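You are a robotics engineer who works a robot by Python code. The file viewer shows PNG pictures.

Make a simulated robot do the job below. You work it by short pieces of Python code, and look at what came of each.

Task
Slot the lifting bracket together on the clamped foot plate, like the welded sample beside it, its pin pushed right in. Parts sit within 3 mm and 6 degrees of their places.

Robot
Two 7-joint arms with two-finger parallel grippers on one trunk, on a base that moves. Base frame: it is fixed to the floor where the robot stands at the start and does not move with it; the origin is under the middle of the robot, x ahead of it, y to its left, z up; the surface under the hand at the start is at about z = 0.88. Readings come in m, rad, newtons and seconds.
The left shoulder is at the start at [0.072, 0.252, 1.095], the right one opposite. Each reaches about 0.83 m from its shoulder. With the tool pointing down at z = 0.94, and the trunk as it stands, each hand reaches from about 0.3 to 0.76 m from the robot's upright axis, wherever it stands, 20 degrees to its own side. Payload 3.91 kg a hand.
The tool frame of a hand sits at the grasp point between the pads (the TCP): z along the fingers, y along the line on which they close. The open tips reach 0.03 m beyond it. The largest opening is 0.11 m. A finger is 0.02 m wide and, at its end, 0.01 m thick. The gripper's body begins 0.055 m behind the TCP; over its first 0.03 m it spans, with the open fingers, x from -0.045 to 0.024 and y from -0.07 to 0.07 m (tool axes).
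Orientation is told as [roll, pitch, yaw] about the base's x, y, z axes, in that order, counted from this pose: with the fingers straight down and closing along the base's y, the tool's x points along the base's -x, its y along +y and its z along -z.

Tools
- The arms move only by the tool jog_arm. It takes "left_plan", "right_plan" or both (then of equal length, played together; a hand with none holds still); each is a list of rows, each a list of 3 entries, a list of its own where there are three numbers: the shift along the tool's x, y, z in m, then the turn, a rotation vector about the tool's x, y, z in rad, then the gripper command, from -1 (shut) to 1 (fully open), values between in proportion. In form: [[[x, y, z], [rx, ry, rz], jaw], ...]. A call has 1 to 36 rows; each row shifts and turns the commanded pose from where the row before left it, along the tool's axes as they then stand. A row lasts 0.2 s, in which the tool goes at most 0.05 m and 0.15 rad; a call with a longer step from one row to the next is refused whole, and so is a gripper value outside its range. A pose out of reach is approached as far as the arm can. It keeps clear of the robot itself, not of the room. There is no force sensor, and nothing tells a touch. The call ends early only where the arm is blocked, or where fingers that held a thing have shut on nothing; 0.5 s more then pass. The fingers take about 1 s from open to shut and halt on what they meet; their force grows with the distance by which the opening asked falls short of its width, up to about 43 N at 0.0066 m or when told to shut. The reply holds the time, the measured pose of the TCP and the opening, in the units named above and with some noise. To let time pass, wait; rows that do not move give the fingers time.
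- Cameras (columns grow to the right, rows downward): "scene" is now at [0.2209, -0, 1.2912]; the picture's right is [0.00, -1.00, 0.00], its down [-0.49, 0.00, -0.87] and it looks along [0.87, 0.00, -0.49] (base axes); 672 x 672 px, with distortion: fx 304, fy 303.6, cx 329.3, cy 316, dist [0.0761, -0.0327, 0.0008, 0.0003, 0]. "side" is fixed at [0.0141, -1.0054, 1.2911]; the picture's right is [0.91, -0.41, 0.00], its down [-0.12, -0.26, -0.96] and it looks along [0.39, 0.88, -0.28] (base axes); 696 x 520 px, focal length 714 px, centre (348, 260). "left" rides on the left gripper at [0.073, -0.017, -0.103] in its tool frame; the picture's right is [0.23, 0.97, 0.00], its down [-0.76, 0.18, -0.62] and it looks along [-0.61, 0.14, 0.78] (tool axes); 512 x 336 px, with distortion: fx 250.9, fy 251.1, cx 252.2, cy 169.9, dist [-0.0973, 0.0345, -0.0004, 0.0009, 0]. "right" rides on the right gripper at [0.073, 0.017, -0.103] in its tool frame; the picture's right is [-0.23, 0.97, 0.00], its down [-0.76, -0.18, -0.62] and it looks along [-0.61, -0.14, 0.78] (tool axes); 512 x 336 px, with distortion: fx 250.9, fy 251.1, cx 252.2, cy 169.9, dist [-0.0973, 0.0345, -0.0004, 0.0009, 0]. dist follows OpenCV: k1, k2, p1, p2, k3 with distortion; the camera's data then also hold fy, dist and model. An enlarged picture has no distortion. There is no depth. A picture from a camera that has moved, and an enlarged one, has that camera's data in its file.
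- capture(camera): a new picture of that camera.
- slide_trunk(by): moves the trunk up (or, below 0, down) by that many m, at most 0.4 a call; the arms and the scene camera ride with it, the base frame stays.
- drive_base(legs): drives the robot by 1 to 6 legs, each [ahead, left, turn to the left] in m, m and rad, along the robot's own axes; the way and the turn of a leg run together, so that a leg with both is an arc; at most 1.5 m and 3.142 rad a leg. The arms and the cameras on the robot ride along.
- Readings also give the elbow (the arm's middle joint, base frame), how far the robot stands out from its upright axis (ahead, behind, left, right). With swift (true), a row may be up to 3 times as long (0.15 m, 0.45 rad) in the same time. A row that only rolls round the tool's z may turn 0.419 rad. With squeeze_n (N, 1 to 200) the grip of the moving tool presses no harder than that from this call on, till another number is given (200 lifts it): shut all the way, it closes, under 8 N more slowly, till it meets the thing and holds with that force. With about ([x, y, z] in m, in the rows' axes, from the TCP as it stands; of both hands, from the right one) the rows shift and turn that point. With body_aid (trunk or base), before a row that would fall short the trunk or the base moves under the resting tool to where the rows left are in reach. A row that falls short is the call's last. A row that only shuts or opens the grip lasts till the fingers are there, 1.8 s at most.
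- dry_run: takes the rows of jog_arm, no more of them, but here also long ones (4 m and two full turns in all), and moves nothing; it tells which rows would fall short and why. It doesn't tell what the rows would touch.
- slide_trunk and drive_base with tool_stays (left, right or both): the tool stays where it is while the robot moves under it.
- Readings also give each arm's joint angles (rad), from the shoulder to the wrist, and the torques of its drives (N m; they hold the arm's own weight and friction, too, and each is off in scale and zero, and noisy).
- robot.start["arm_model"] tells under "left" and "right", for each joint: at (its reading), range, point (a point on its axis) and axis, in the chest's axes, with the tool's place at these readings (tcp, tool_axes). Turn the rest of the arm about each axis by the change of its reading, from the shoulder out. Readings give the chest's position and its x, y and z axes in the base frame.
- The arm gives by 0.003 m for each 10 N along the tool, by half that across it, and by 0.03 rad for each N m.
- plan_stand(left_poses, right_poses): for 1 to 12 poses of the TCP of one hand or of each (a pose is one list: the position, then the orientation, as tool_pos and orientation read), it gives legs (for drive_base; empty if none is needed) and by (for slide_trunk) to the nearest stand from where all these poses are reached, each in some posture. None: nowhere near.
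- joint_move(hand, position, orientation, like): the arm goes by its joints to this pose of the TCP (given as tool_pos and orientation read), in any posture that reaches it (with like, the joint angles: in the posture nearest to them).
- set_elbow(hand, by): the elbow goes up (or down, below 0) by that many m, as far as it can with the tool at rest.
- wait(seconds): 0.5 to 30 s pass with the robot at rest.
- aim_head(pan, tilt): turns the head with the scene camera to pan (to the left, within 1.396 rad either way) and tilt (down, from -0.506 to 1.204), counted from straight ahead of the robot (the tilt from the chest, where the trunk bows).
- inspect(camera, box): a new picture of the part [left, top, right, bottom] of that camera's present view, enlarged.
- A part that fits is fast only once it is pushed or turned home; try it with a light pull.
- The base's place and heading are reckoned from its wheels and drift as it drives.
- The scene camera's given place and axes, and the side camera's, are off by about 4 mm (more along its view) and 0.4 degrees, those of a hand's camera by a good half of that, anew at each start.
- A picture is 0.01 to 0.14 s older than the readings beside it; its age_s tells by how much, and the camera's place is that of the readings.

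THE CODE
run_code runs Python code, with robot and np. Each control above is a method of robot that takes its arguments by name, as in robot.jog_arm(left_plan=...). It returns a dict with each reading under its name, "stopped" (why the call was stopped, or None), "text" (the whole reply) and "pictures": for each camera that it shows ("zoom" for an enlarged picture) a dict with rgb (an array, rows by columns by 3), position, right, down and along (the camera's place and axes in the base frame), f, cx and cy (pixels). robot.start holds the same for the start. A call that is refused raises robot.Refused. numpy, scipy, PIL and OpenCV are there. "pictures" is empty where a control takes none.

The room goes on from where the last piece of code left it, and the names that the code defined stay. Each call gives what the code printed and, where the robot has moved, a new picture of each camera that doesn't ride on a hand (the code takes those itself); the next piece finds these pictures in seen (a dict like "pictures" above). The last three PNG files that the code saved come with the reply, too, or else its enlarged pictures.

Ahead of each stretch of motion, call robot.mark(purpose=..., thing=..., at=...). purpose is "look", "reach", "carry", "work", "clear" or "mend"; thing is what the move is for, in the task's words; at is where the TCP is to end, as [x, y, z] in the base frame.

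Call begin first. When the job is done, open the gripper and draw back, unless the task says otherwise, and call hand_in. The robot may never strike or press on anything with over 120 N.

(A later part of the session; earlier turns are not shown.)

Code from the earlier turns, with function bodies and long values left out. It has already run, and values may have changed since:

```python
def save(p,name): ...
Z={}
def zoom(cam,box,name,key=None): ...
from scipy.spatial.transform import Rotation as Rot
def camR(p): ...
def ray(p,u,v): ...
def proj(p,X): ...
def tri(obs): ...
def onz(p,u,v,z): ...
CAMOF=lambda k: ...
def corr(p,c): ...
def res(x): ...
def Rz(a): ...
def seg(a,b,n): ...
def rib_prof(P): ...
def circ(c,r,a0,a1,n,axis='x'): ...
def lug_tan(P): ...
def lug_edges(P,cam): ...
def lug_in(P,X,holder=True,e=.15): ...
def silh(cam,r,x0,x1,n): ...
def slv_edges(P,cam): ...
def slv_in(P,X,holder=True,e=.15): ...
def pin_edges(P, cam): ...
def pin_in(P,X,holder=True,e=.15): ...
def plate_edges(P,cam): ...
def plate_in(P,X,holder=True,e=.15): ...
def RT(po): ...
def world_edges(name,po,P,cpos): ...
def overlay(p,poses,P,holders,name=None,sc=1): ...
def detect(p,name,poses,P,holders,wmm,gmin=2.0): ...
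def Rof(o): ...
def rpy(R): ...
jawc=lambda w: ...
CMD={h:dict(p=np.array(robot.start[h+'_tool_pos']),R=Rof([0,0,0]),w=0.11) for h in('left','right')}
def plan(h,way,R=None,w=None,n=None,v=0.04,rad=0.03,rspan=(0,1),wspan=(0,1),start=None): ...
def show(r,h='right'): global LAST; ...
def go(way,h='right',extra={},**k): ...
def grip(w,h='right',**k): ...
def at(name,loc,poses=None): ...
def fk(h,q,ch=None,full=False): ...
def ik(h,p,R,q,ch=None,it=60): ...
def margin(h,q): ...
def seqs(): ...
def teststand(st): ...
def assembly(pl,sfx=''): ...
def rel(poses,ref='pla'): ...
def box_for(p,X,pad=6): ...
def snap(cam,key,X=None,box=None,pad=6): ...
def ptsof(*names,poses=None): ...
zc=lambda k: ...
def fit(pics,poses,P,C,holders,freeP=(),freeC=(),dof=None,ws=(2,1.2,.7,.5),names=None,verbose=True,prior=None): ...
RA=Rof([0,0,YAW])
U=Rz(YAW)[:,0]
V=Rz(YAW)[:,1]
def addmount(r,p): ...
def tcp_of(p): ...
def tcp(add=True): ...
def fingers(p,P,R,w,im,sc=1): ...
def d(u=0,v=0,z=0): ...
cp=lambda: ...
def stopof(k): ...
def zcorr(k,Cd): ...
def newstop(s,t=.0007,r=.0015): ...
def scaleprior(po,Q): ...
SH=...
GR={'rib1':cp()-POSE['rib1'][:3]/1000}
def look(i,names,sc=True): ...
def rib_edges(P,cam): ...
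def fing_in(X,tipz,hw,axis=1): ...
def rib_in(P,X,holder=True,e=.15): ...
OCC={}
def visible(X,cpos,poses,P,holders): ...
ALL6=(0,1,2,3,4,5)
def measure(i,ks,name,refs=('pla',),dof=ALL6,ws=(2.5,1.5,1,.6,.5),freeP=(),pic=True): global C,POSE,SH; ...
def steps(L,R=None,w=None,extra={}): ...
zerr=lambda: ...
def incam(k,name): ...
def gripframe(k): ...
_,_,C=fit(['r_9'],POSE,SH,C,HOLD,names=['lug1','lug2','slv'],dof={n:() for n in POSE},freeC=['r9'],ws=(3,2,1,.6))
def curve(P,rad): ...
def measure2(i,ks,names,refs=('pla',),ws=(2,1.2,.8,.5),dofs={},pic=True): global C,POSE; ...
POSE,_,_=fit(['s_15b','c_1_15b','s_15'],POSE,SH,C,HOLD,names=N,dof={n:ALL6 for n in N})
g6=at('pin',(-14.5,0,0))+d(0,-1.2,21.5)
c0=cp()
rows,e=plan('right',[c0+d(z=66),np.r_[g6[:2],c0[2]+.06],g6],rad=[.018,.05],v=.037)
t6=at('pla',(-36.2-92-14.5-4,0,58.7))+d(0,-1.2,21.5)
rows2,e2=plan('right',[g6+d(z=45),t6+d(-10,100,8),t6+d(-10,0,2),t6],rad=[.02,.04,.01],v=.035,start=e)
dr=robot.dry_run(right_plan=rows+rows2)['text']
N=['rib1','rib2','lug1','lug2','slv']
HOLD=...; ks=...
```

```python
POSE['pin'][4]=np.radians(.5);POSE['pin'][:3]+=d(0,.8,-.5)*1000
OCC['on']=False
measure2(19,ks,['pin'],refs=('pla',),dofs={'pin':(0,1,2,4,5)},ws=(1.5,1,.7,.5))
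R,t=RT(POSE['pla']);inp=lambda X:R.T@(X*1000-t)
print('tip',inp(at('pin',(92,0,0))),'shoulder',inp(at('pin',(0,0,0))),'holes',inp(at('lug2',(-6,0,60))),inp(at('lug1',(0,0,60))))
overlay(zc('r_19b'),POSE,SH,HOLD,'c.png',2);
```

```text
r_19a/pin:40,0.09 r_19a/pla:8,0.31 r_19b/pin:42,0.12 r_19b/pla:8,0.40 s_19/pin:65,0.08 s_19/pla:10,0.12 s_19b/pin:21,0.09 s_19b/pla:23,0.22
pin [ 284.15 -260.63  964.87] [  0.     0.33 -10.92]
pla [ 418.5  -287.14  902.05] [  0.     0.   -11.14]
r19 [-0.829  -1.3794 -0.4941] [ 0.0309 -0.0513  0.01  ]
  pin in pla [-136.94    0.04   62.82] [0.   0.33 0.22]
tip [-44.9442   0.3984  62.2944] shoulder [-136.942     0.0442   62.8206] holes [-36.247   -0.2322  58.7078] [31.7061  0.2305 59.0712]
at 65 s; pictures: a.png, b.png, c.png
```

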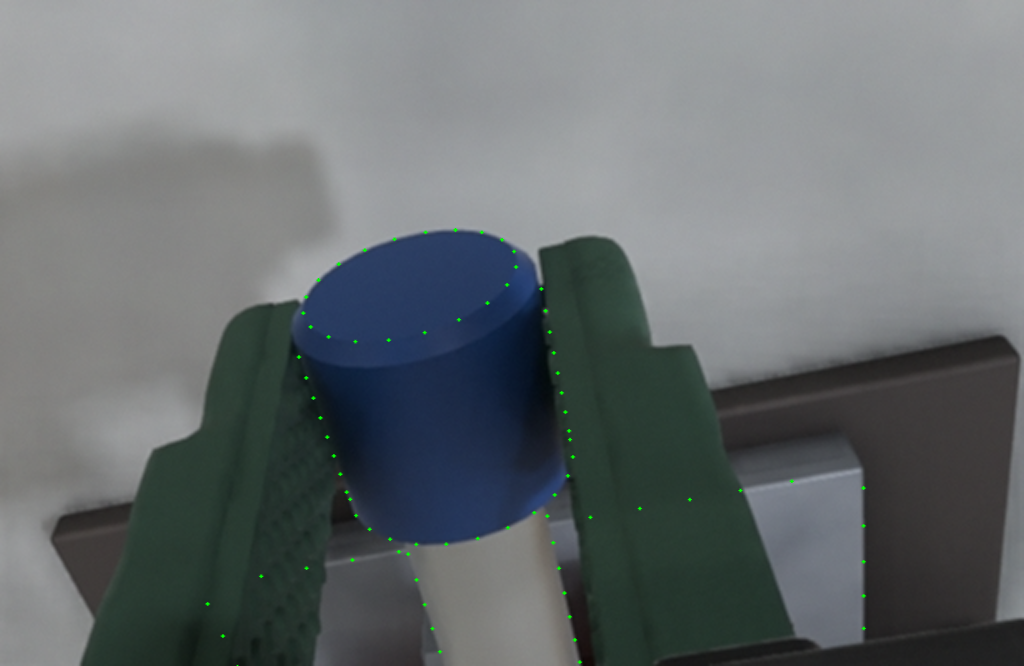

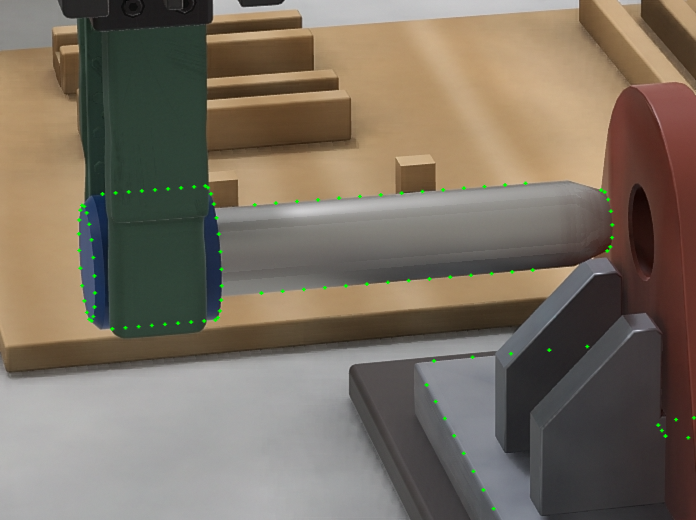

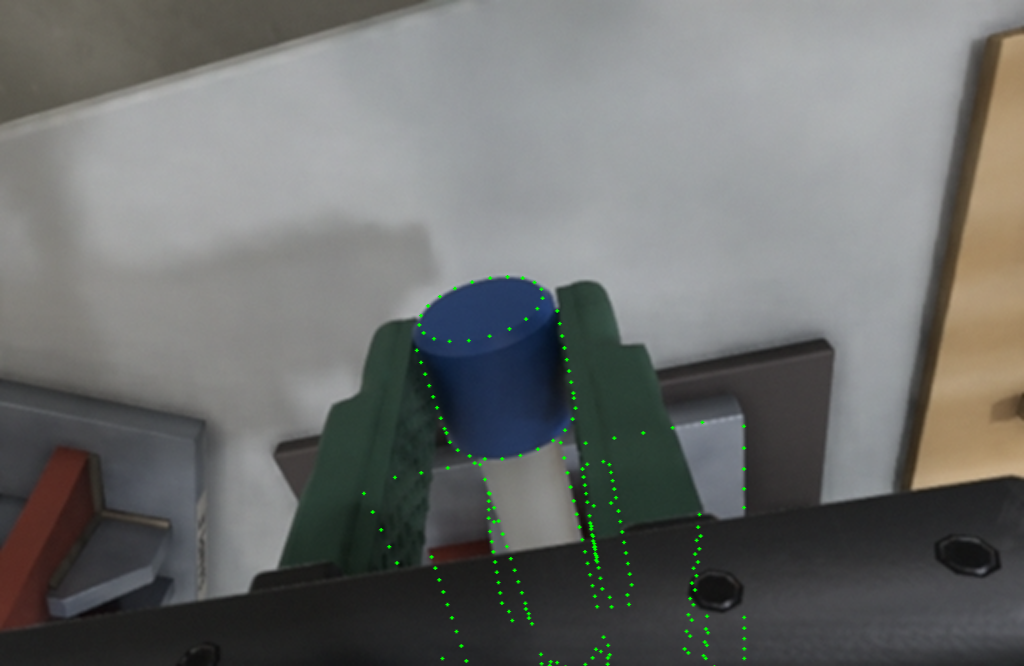

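```python
Rl=Rot.from_rotvec(V*np.radians(-.3)).as_matrix()@RA
robot.mark(purpose='work',thing='pin pushed through lugs and sleeve',at=(cp()+d(101,0,-4)).tolist())
uerr=lambda:(np.array(LAST['right_tool_pos'])-cp())@U*1000
steps([(2,-.3,-2.8),(3,0,-1.4),(4,0,0),(4,0,0),(4,0,0)],R=Rl);print(uerr())
if uerr()>-3 and LAST['stopped'] is None: steps([(4,0,0),(5,0,0),(4,0,0),(3,0,0)]);print(uerr())
tcp()
def lookpin(i,du):
    POSE['pin'][:3]=at('pla',(du,0,58.7))*1000;POSE['pin'][4]=0;newstop(f'r{i}');ks=[f'r_{i}a',f'r_{i}b',f's_{i}',f's_{i}b']
    snap('right',ks[0],box=[170,60,370,190]);snap('right',ks[1],box=[100,10,420,190]);snap('side',ks[2],ptsof('pin'),pad=15);snap('side',ks[3],ptsof(*N),pad=10);return ks
ks=lookpin(20,-104);measure2(20,ks,['pin'],refs=('pla','lug2','rib1','rib2'),dofs={'pin':(0,1,2,4,5)},ws=(2,1,.7,.5),pic=False)
overlay(zc(ks[1]),POSE,SH,HOLD,'a.png',2);overlay(zc(ks[2]),POSE,SH,HOLD,'b.png');overlay(zc(ks[3]),POSE,SH,HOLD,'c.png');
```

```text
t 65.9 stopped None pos [ 0.2865 -0.2616  0.9843] err mm [-0.5343  1.1546  1.2535] ori [-0.001, -0.005, -0.197] cmd [ 0.     -0.0052 -0.1934] w 0.0289
  q [-0.672, 1.248, 1.543, 2.098, 1.634, -1.913, 0.412] tau [3.79, 4.82, 8.52, 0.27, -0.01, 0.19, -0.03] elbow [-0.0021, -0.2963, 1.0677] chest [0.0532, 0.283, 1.1082]
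-0.7461943199846979
t 66.9 stopped None pos [ 0.3037 -0.2666  0.9832] err mm [ 0.964  -0.7705  0.1535] ori [-0.001, -0.003, -0.199] cmd [ 0.     -0.0052 -0.1934] w 0.0289
  q [-0.67, 1.293, 1.525, 2.051, 1.627, -1.897, 0.41] tau [4.74, 5.34, 8.9, 0.02, 0.01, 0.08, -0.05] elbow [0.0096, -0.2943, 1.0736] chest [0.0531, 0.283, 1.1082]
1.0940914565214832
  tcp [ 303.6653 -264.9918  982.4951] deg [ -0.0367  -0.185  -11.5157] err(U,V,z) [ 0.751   1.0006 -0.5514] rot err [-0.0362  0.1152 -0.4358]
r_20a/pin:38,0.13 r_20a/pla:7,0.10 r_20a/lug2:4,0.59 r_20a/rib2:4,0.22 r_20b/pin:43,0.18 r_20b/pla:7,0.10 r_20b/lug2:3,0.82 r_20b/rib2:8,0.18 s_20/pin:53,0.06 s_20/pla:10,0.14 s_20/lug2:61,0.10 s_20/rib1:31,0.18 s_20/rib2:54,0.16 s_20b/pin:22,0.07 s_20b/pla:25,0.25 s_20b/lug2:61,0.12 s_20b/rib1:39,0.17 s_20b/rib2:93,0.16
pin [ 316.98 -267.07  960.69] [  0.    -0.17 -11.09]
pla [ 418.5  -287.14  902.05] [  0.     0.   -11.14]
lug2 [ 388.79 -281.63  900.76] [ -0.08  -0.04 -11.31]
rib1 [ 422.38 -270.27  902.26] [  0.45   0.15 -11.16]
rib2 [ 415.7  -303.56  902.24] [  0.09   0.06 -10.51]
r20 [-0.6891 -0.6519 -1.1038] [ 0.0258 -0.0492  0.0183]
  pin in pla [-103.48    0.07   58.64] [ 0.   -0.17  0.05]
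  lug2 in pla [-30.21  -0.34  -1.29] [-0.08 -0.04 -0.16]
  rib1 in pla [ 0.55 17.3   0.21] [ 0.45  0.15 -0.01]
  rib2 in pla [  0.43 -16.65   0.2 ] [0.09 0.06 0.64]
at 67 s; pictures: scene, side, a.png, b.png, c.png
```

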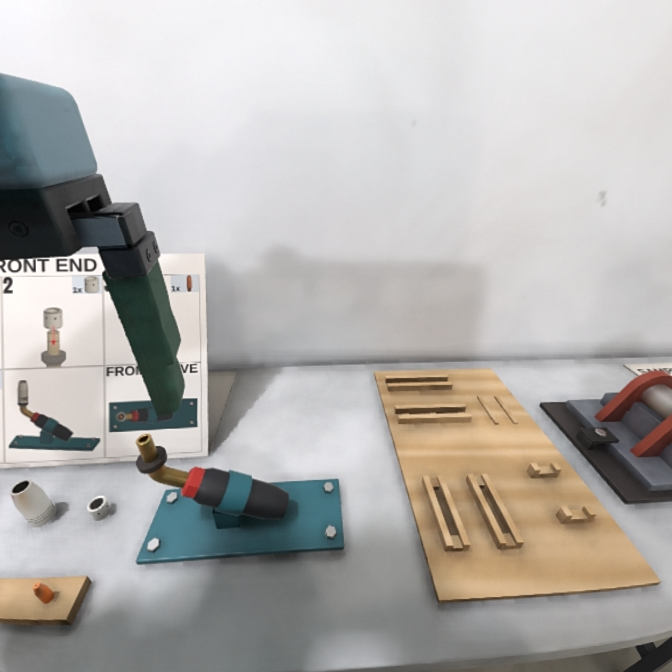

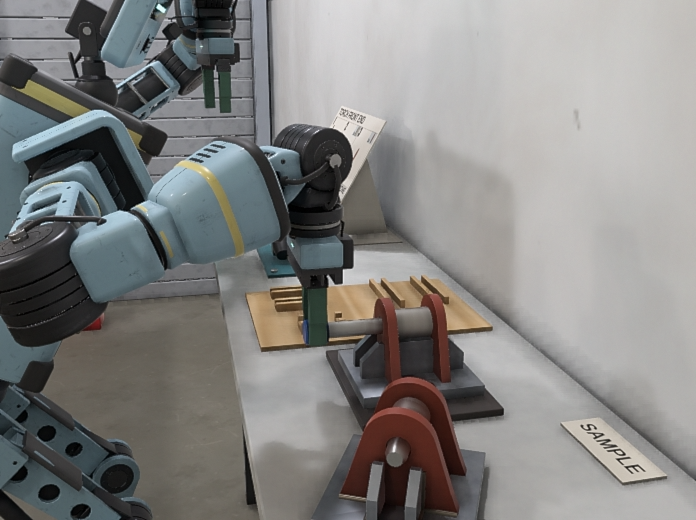

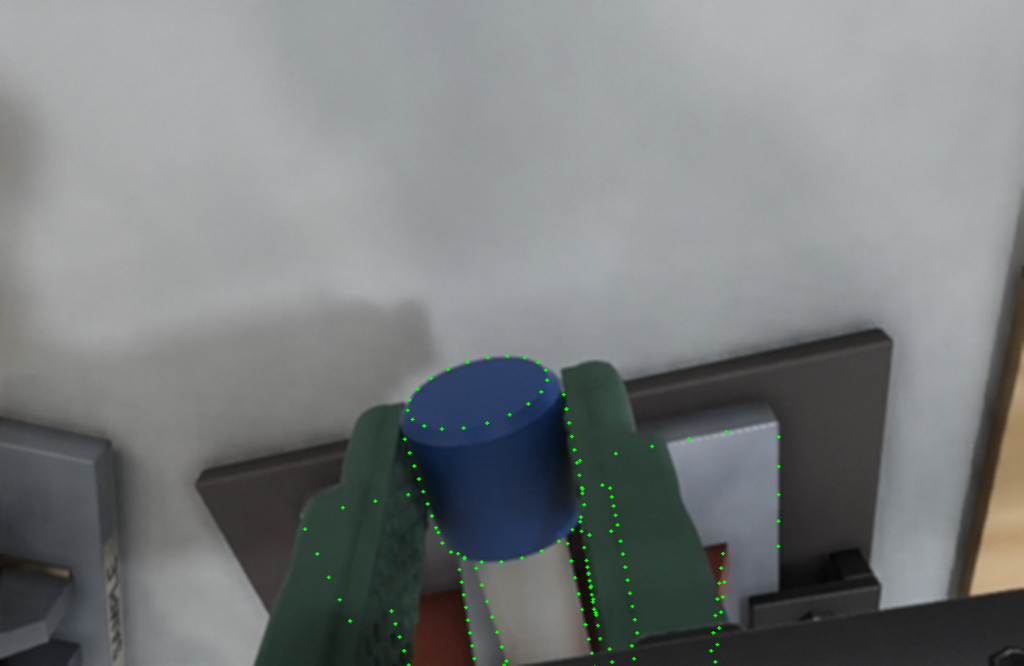

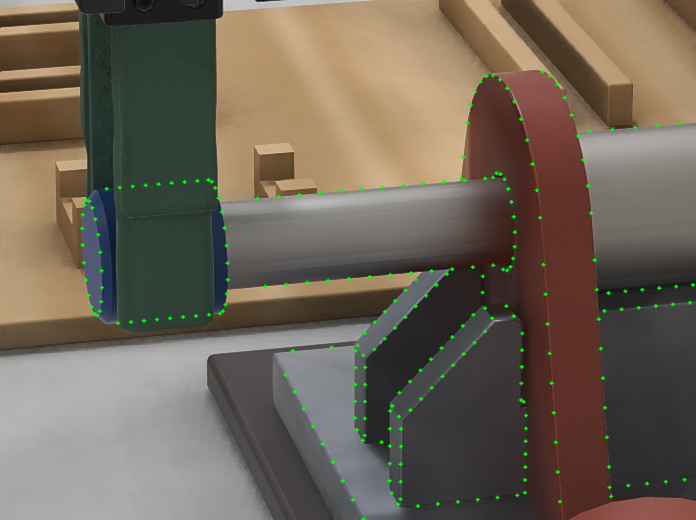

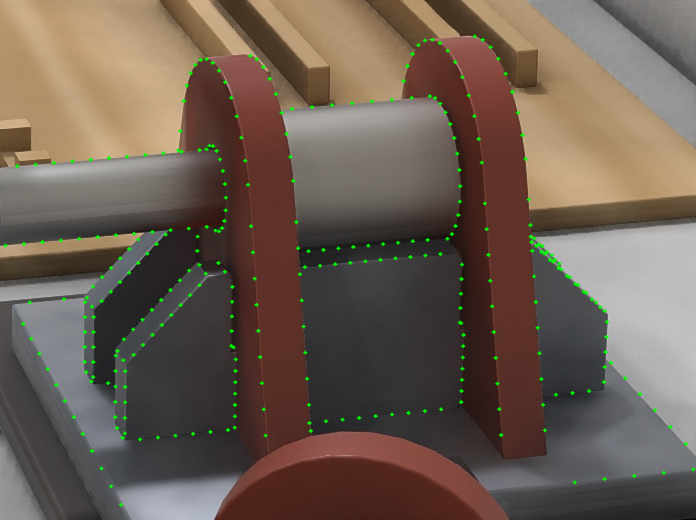

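```python
steps([(5,0,0),(9,0,0),(11,0,0),(9,0,0),(6,0,0),(5,0,0),(5,0,0)]);print(uerr())
if uerr()>-2 and LAST['stopped'] is None: steps([(4,0,0),(5,0,0),(4,0,0),(3,0,0),(2.5,0,0)]);print(uerr())
tcp()
ks=lookpin(21,-36.2);measure2(21,ks,['pin','lug2'],refs=('pla','rib1','rib2'),dofs={'pin':(0,1,2,4,5)},ws=(2,1,.7,.5),pic=False)
overlay(zc(ks[0]),POSE,SH,HOLD,'a.png',2);overlay(zc(ks[3]),POSE,SH,HOLD,'b.png');
```

```text
t 68.7 stopped None pos [ 0.3525 -0.2757  0.9833] err mm [ 0.696  -0.2615  0.2535] ori [0.0, -0.007, -0.198] cmd [ 0.     -0.0052 -0.1934] w 0.0289
  q [-0.67, 1.431, 1.471, 1.901, 1.609, -1.841, 0.393] tau [6.24, 5.91, 8.91, 0.06, -0.03, 0.22, 0.04] elbow [0.0534, -0.3013, 1.0882] chest [0.0531, 0.2829, 1.1082]
0.7332827539283148
t 69.8 stopped None pos [ 0.3689 -0.2783  0.9836] err mm [-1.0592  0.6938  0.5535] ori [0.001, -0.004, -0.197] cmd [ 0.     -0.0052 -0.1934] w 0.0289
  q [-0.668, 1.482, 1.454, 1.838, 1.607, -1.827, 0.379] tau [7.37, 6.44, 9.44, -0.37, -0.11, 0.69, 0.05] elbow [0.0709, -0.3024, 1.0951] chest [0.0529, 0.283, 1.1083]
-1.1727499209155974
  tcp [ 368.4216 -278.7221  983.9904] deg [  0.0273  -0.211  -11.3857] err(U,V,z) [-1.5611 -0.0288  0.9439] rot err [ 0.0276  0.0889 -0.3055]
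r_21a/pin:29,0.05 r_21a/lug2:24,0.21 r_21a/pla:17,0.13 r_21a/rib1:22,0.15 r_21a/rib2:23,0.19 r_21b/pin:31,0.12 r_21b/lug2:27,0.19 r_21b/pla:28,0.13 r_21b/rib1:22,0.20 r_21b/rib2:24,0.24 s_21/pin:35,0.06 s_21/lug2:37,0.09 s_21/pla:9,0.18 s_21/rib1:31,0.17 s_21/rib2:83,0.14 s_21b/pin:34,0.07 s_21b/lug2:39,0.09 s_21b/pla:25,0.23 s_21b/rib1:32,0.16 s_21b/rib2:92,0.15
pin [ 382.79 -280.75  961.3 ] [  0.     0.19 -10.98]
lug2 [ 388.87 -281.49  900.85] [  0.01  -0.02 -11.23]
pla [ 418.5  -287.14  902.05] [  0.     0.   -11.14]
rib1 [ 422.38 -270.27  902.26] [  0.45   0.15 -11.16]
rib2 [ 415.7  -303.56  902.24] [  0.09   0.06 -10.51]
r21 [-0.2996 -0.4872  0.0354] [-0.0239  0.0048 -0.0004]
  pin in pla [-36.27  -0.63  59.26] [-0.    0.19  0.17]
  lug2 in pla [-30.17  -0.19  -1.2 ] [ 0.01 -0.02 -0.09]
  rib1 in pla [ 0.55 17.3   0.21] [ 0.45  0.15 -0.01]
  rib2 in pla [  0.43 -16.65   0.2 ] [0.09 0.06 0.64]
at 70 s; pictures: scene, side, a.png, b.png
```

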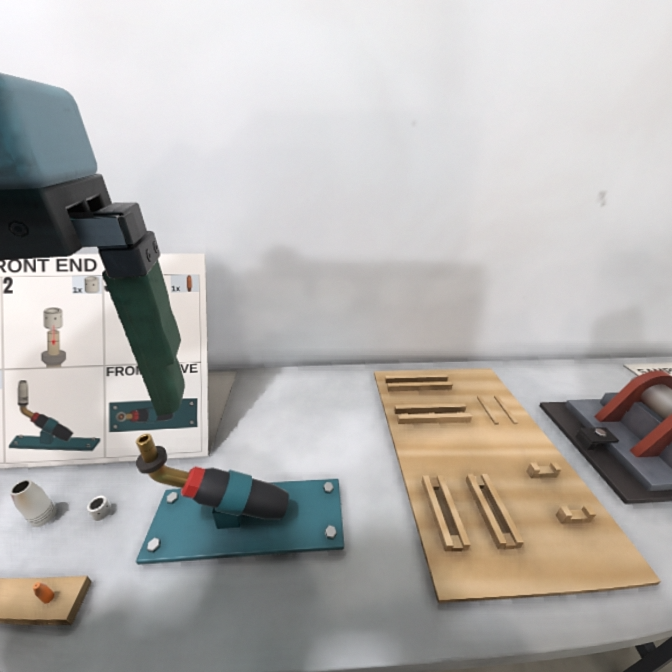

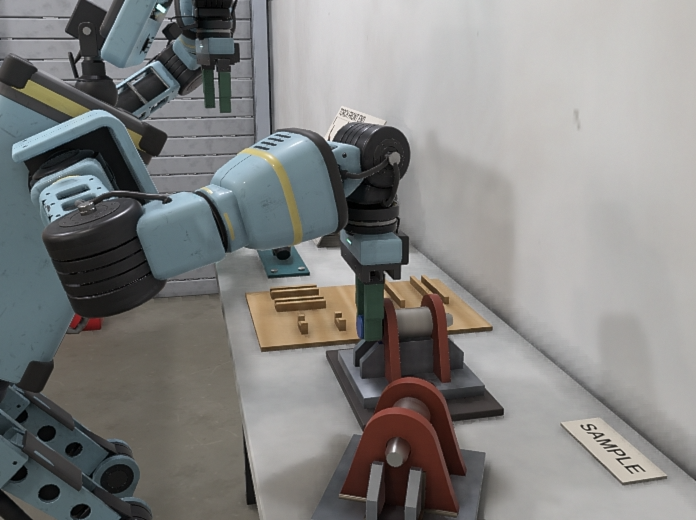

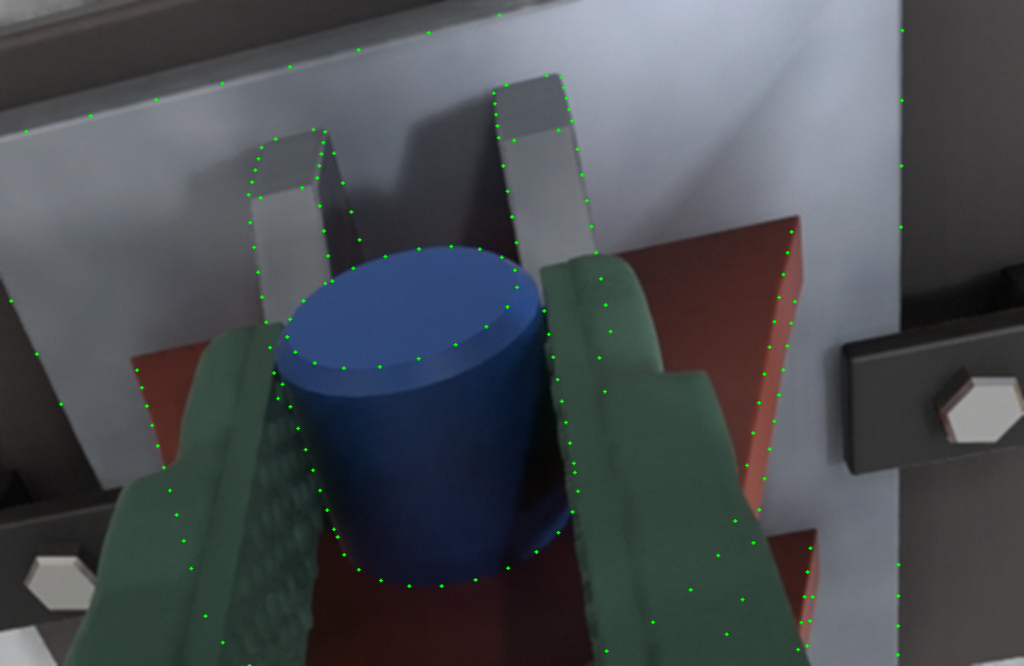

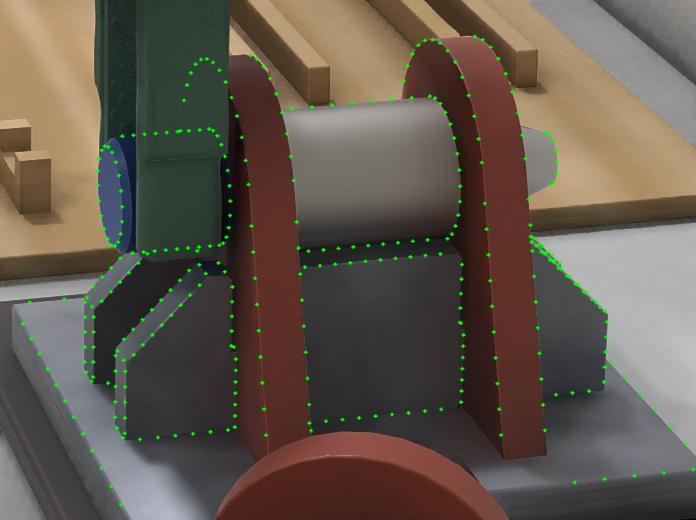

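```python
c0=cp();end=c0+d(-5,95,125)
rows,e=plan('right',[c0+d(-6,0,50),end],rad=.02,w=.11,wspan=(.2,.9),v=.035,start=dict(CMD['right'],w=.05))
dr=robot.dry_run(right_plan=rows)['text'];print(dr)
if 'every row' in dr:
    robot.mark(purpose='clear',thing='pin of the finished bracket',at=end.tolist())
    grip(.05);r=robot.jog_arm(right_plan=rows);CMD['right']=e;show(r)
    OCC['on']=True;N=['rib1','rib2','lug1','lug2','slv','pin'];X=ptsof(*N);newstop('r22');newstop('c22')
    ks=['r_22a','r_22b','s_22','c_22'];snap('right',ks[0],X,pad=15);snap('right',ks[1],ptsof('pla',*N));snap('side',ks[2],X,pad=15);snap('scene',ks[3],X,pad=15)
    dd={n:ALL6 for n in N};dd.update(pla=(),slv=(0,1,2,4,5),pin=(0,1,2,4,5))
    POSE,_,C=fit(ks,POSE,SH,C,HOLD,names=N+['pla'],dof=dd,freeC=['r22','c22'],verbose=False);rel(POSE)
    for k,n in zip([ks[0],ks[2],ks[3]],'abc'):save(Z[k],n+'.png')
```

```text
right hand would fall short: row 4 (row 4: joint 6 at its end (1 is at the shoulder); short by 0.02 m and 0.0 rad; another posture of the arm reaches the last pose; with body_aid the robot looks for a place from which the rows are in reach)
at 70 s; pictures: scene, side
```

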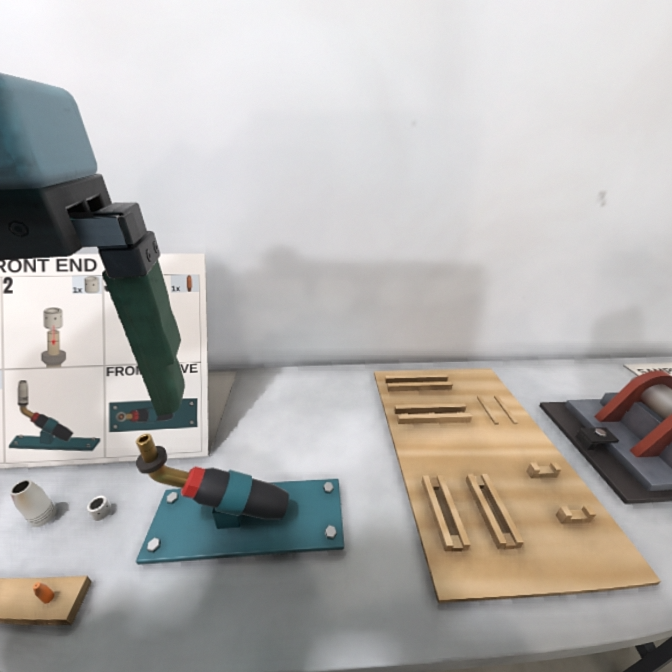

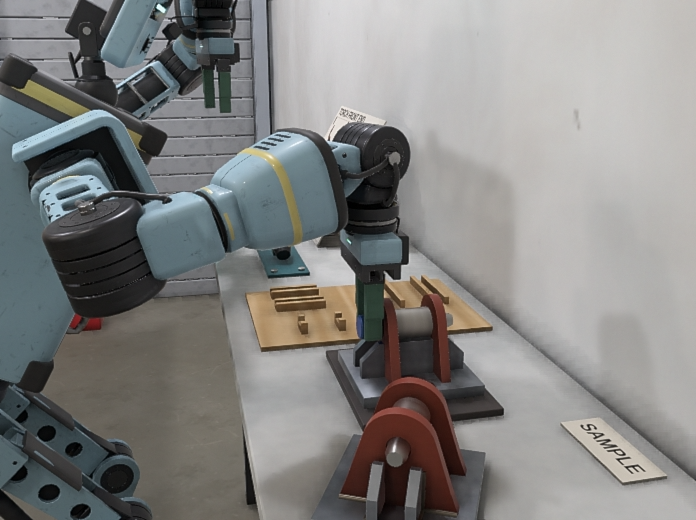

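```python
c0=cp();end=c0+d(-10,90,125)
rows,e=plan('right',[c0+d(-8,0,48),end],rad=.02,w=.11,wspan=(.2,.9),R=Rot.from_rotvec(V*-.3).as_matrix()@RA,rspan=(.15,.9),n=8,start=dict(CMD['right'],w=.05))
dr=robot.dry_run(right_plan=rows)['text'];print(dr)
if 'every row' in dr:
    robot.mark(purpose='clear',thing='pin of the finished bracket',at=end.tolist())
    grip(.05);r=robot.jog_arm(right_plan=rows);CMD['right']=e;show(r)
    OCC['on']=True;N=['rib1','rib2','lug1','lug2','slv','pin'];X=ptsof(*N);newstop('r22');newstop('c22')
    ks=['r_22a','r_22b','s_22','c_22'];snap('right',ks[0],X,pad=15);snap('right',ks[1],ptsof('pla',*N));snap('side',ks[2],X,pad=15);snap('scene',ks[3],X,pad=15)
    dd={n:ALL6 for n in N};dd.update(pla=(),slv=(0,1,2,4,5),pin=(0,1,2,4,5))
    POSE,_,C=fit(ks,POSE,SH,C,HOLD,names=N+['pla'],dof=dd,freeC=['r22','c22'],verbose=False);rel(POSE)
    for k,n in zip([ks[0],ks[2],ks[3]],'abc'):save(Z[k],n+'.png')
```

```text
every row is in reach
t 70.4 stopped None pos [ 0.3699 -0.2799  0.985 ] err mm [-0.0592 -0.9062  1.9535] ori [0.001, -0.004, -0.197] cmd [ 0.     -0.0052 -0.1934] w 0.05
  q [-0.67, 1.485, 1.454, 1.834, 1.607, -1.826, 0.379] tau [6.38, 4.86, 8.02, 0.32, 0.0, 0.11, 0.03] elbow [0.0688, -0.304, 1.0976] chest [0.0529, 0.2832, 1.1083]
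t 72.4 stopped None pos [ 0.3772 -0.1875  1.1084] err mm [-0.2417  1.2496  0.3535] ori [-0.004, -0.302, -0.192] cmd [ 0.     -0.3    -0.1934] w 0.1099
  q [-0.428, 1.587, 1.606, 2.07, 1.698, -1.913, 0.707] tau [6.38, 7.35, 6.71, -1.69, -0.03, 0.26, -0.05] elbow [0.0967, -0.2979, 1.1171] chest [0.0528, 0.2832, 1.1083]
  rib1 in pla [ 0.54 17.14  0.29] [-0.19 -0.02 -0.04]
  rib2 in pla [  0.54 -16.57   0.09] [-0.13  0.    0.71]
  lug1 in pla [31.64  0.68 -1.28] [0.33 0.06 0.18]
  lug2 in pla [-30.25   0.08  -1.09] [ 0.31 -0.07  0.1 ]
  slv in pla [ 0.59  0.09 58.59] [0.   0.06 0.06]
  pin in pla [-36.56  -0.56  58.09] [ 0.   -0.01  0.48]
at 72 s; pictures: scene, side, a.png, b.png, c.png
```

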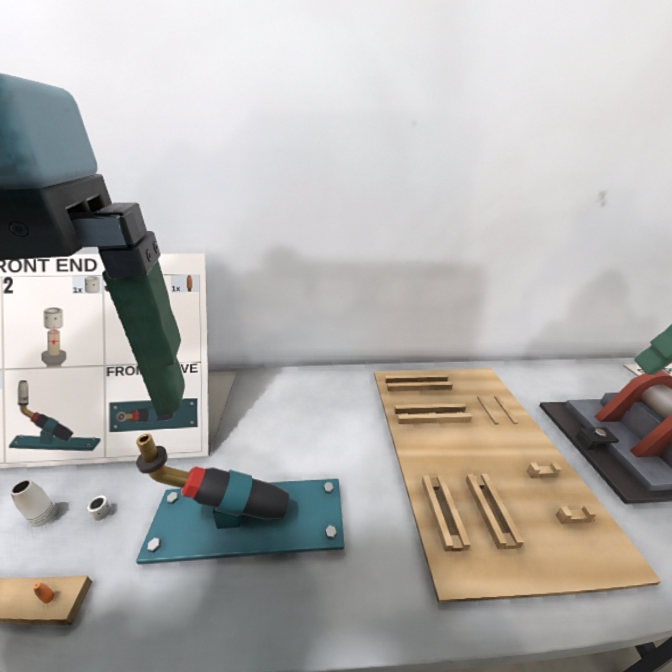

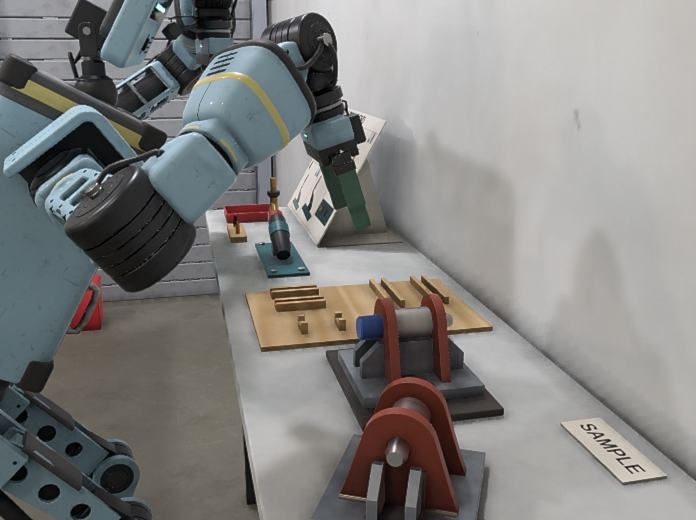

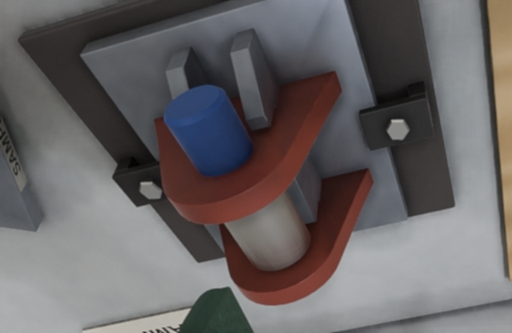

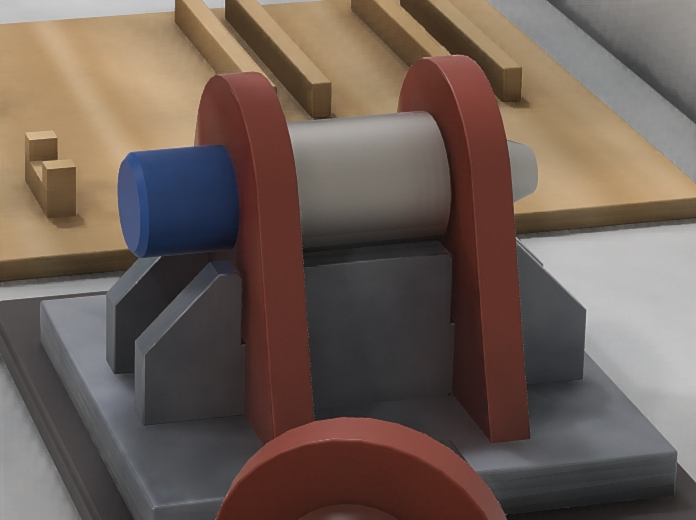

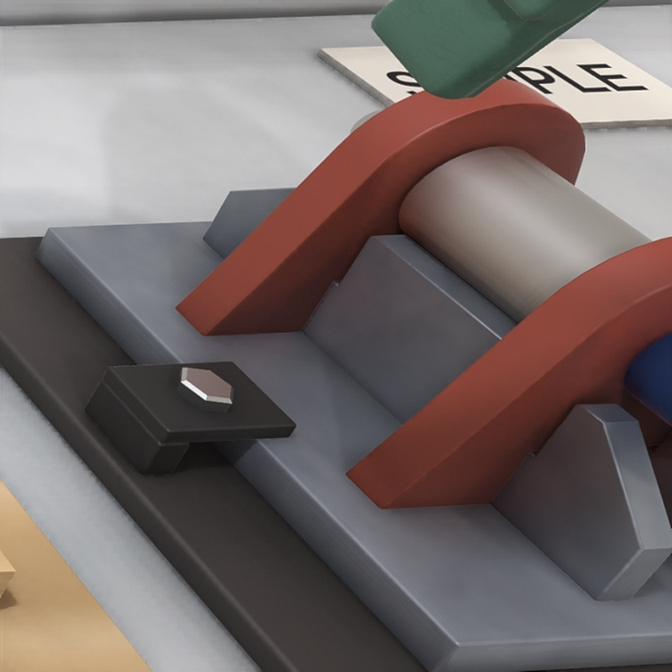

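Request:
hand_in()

```text
Handed in.
```

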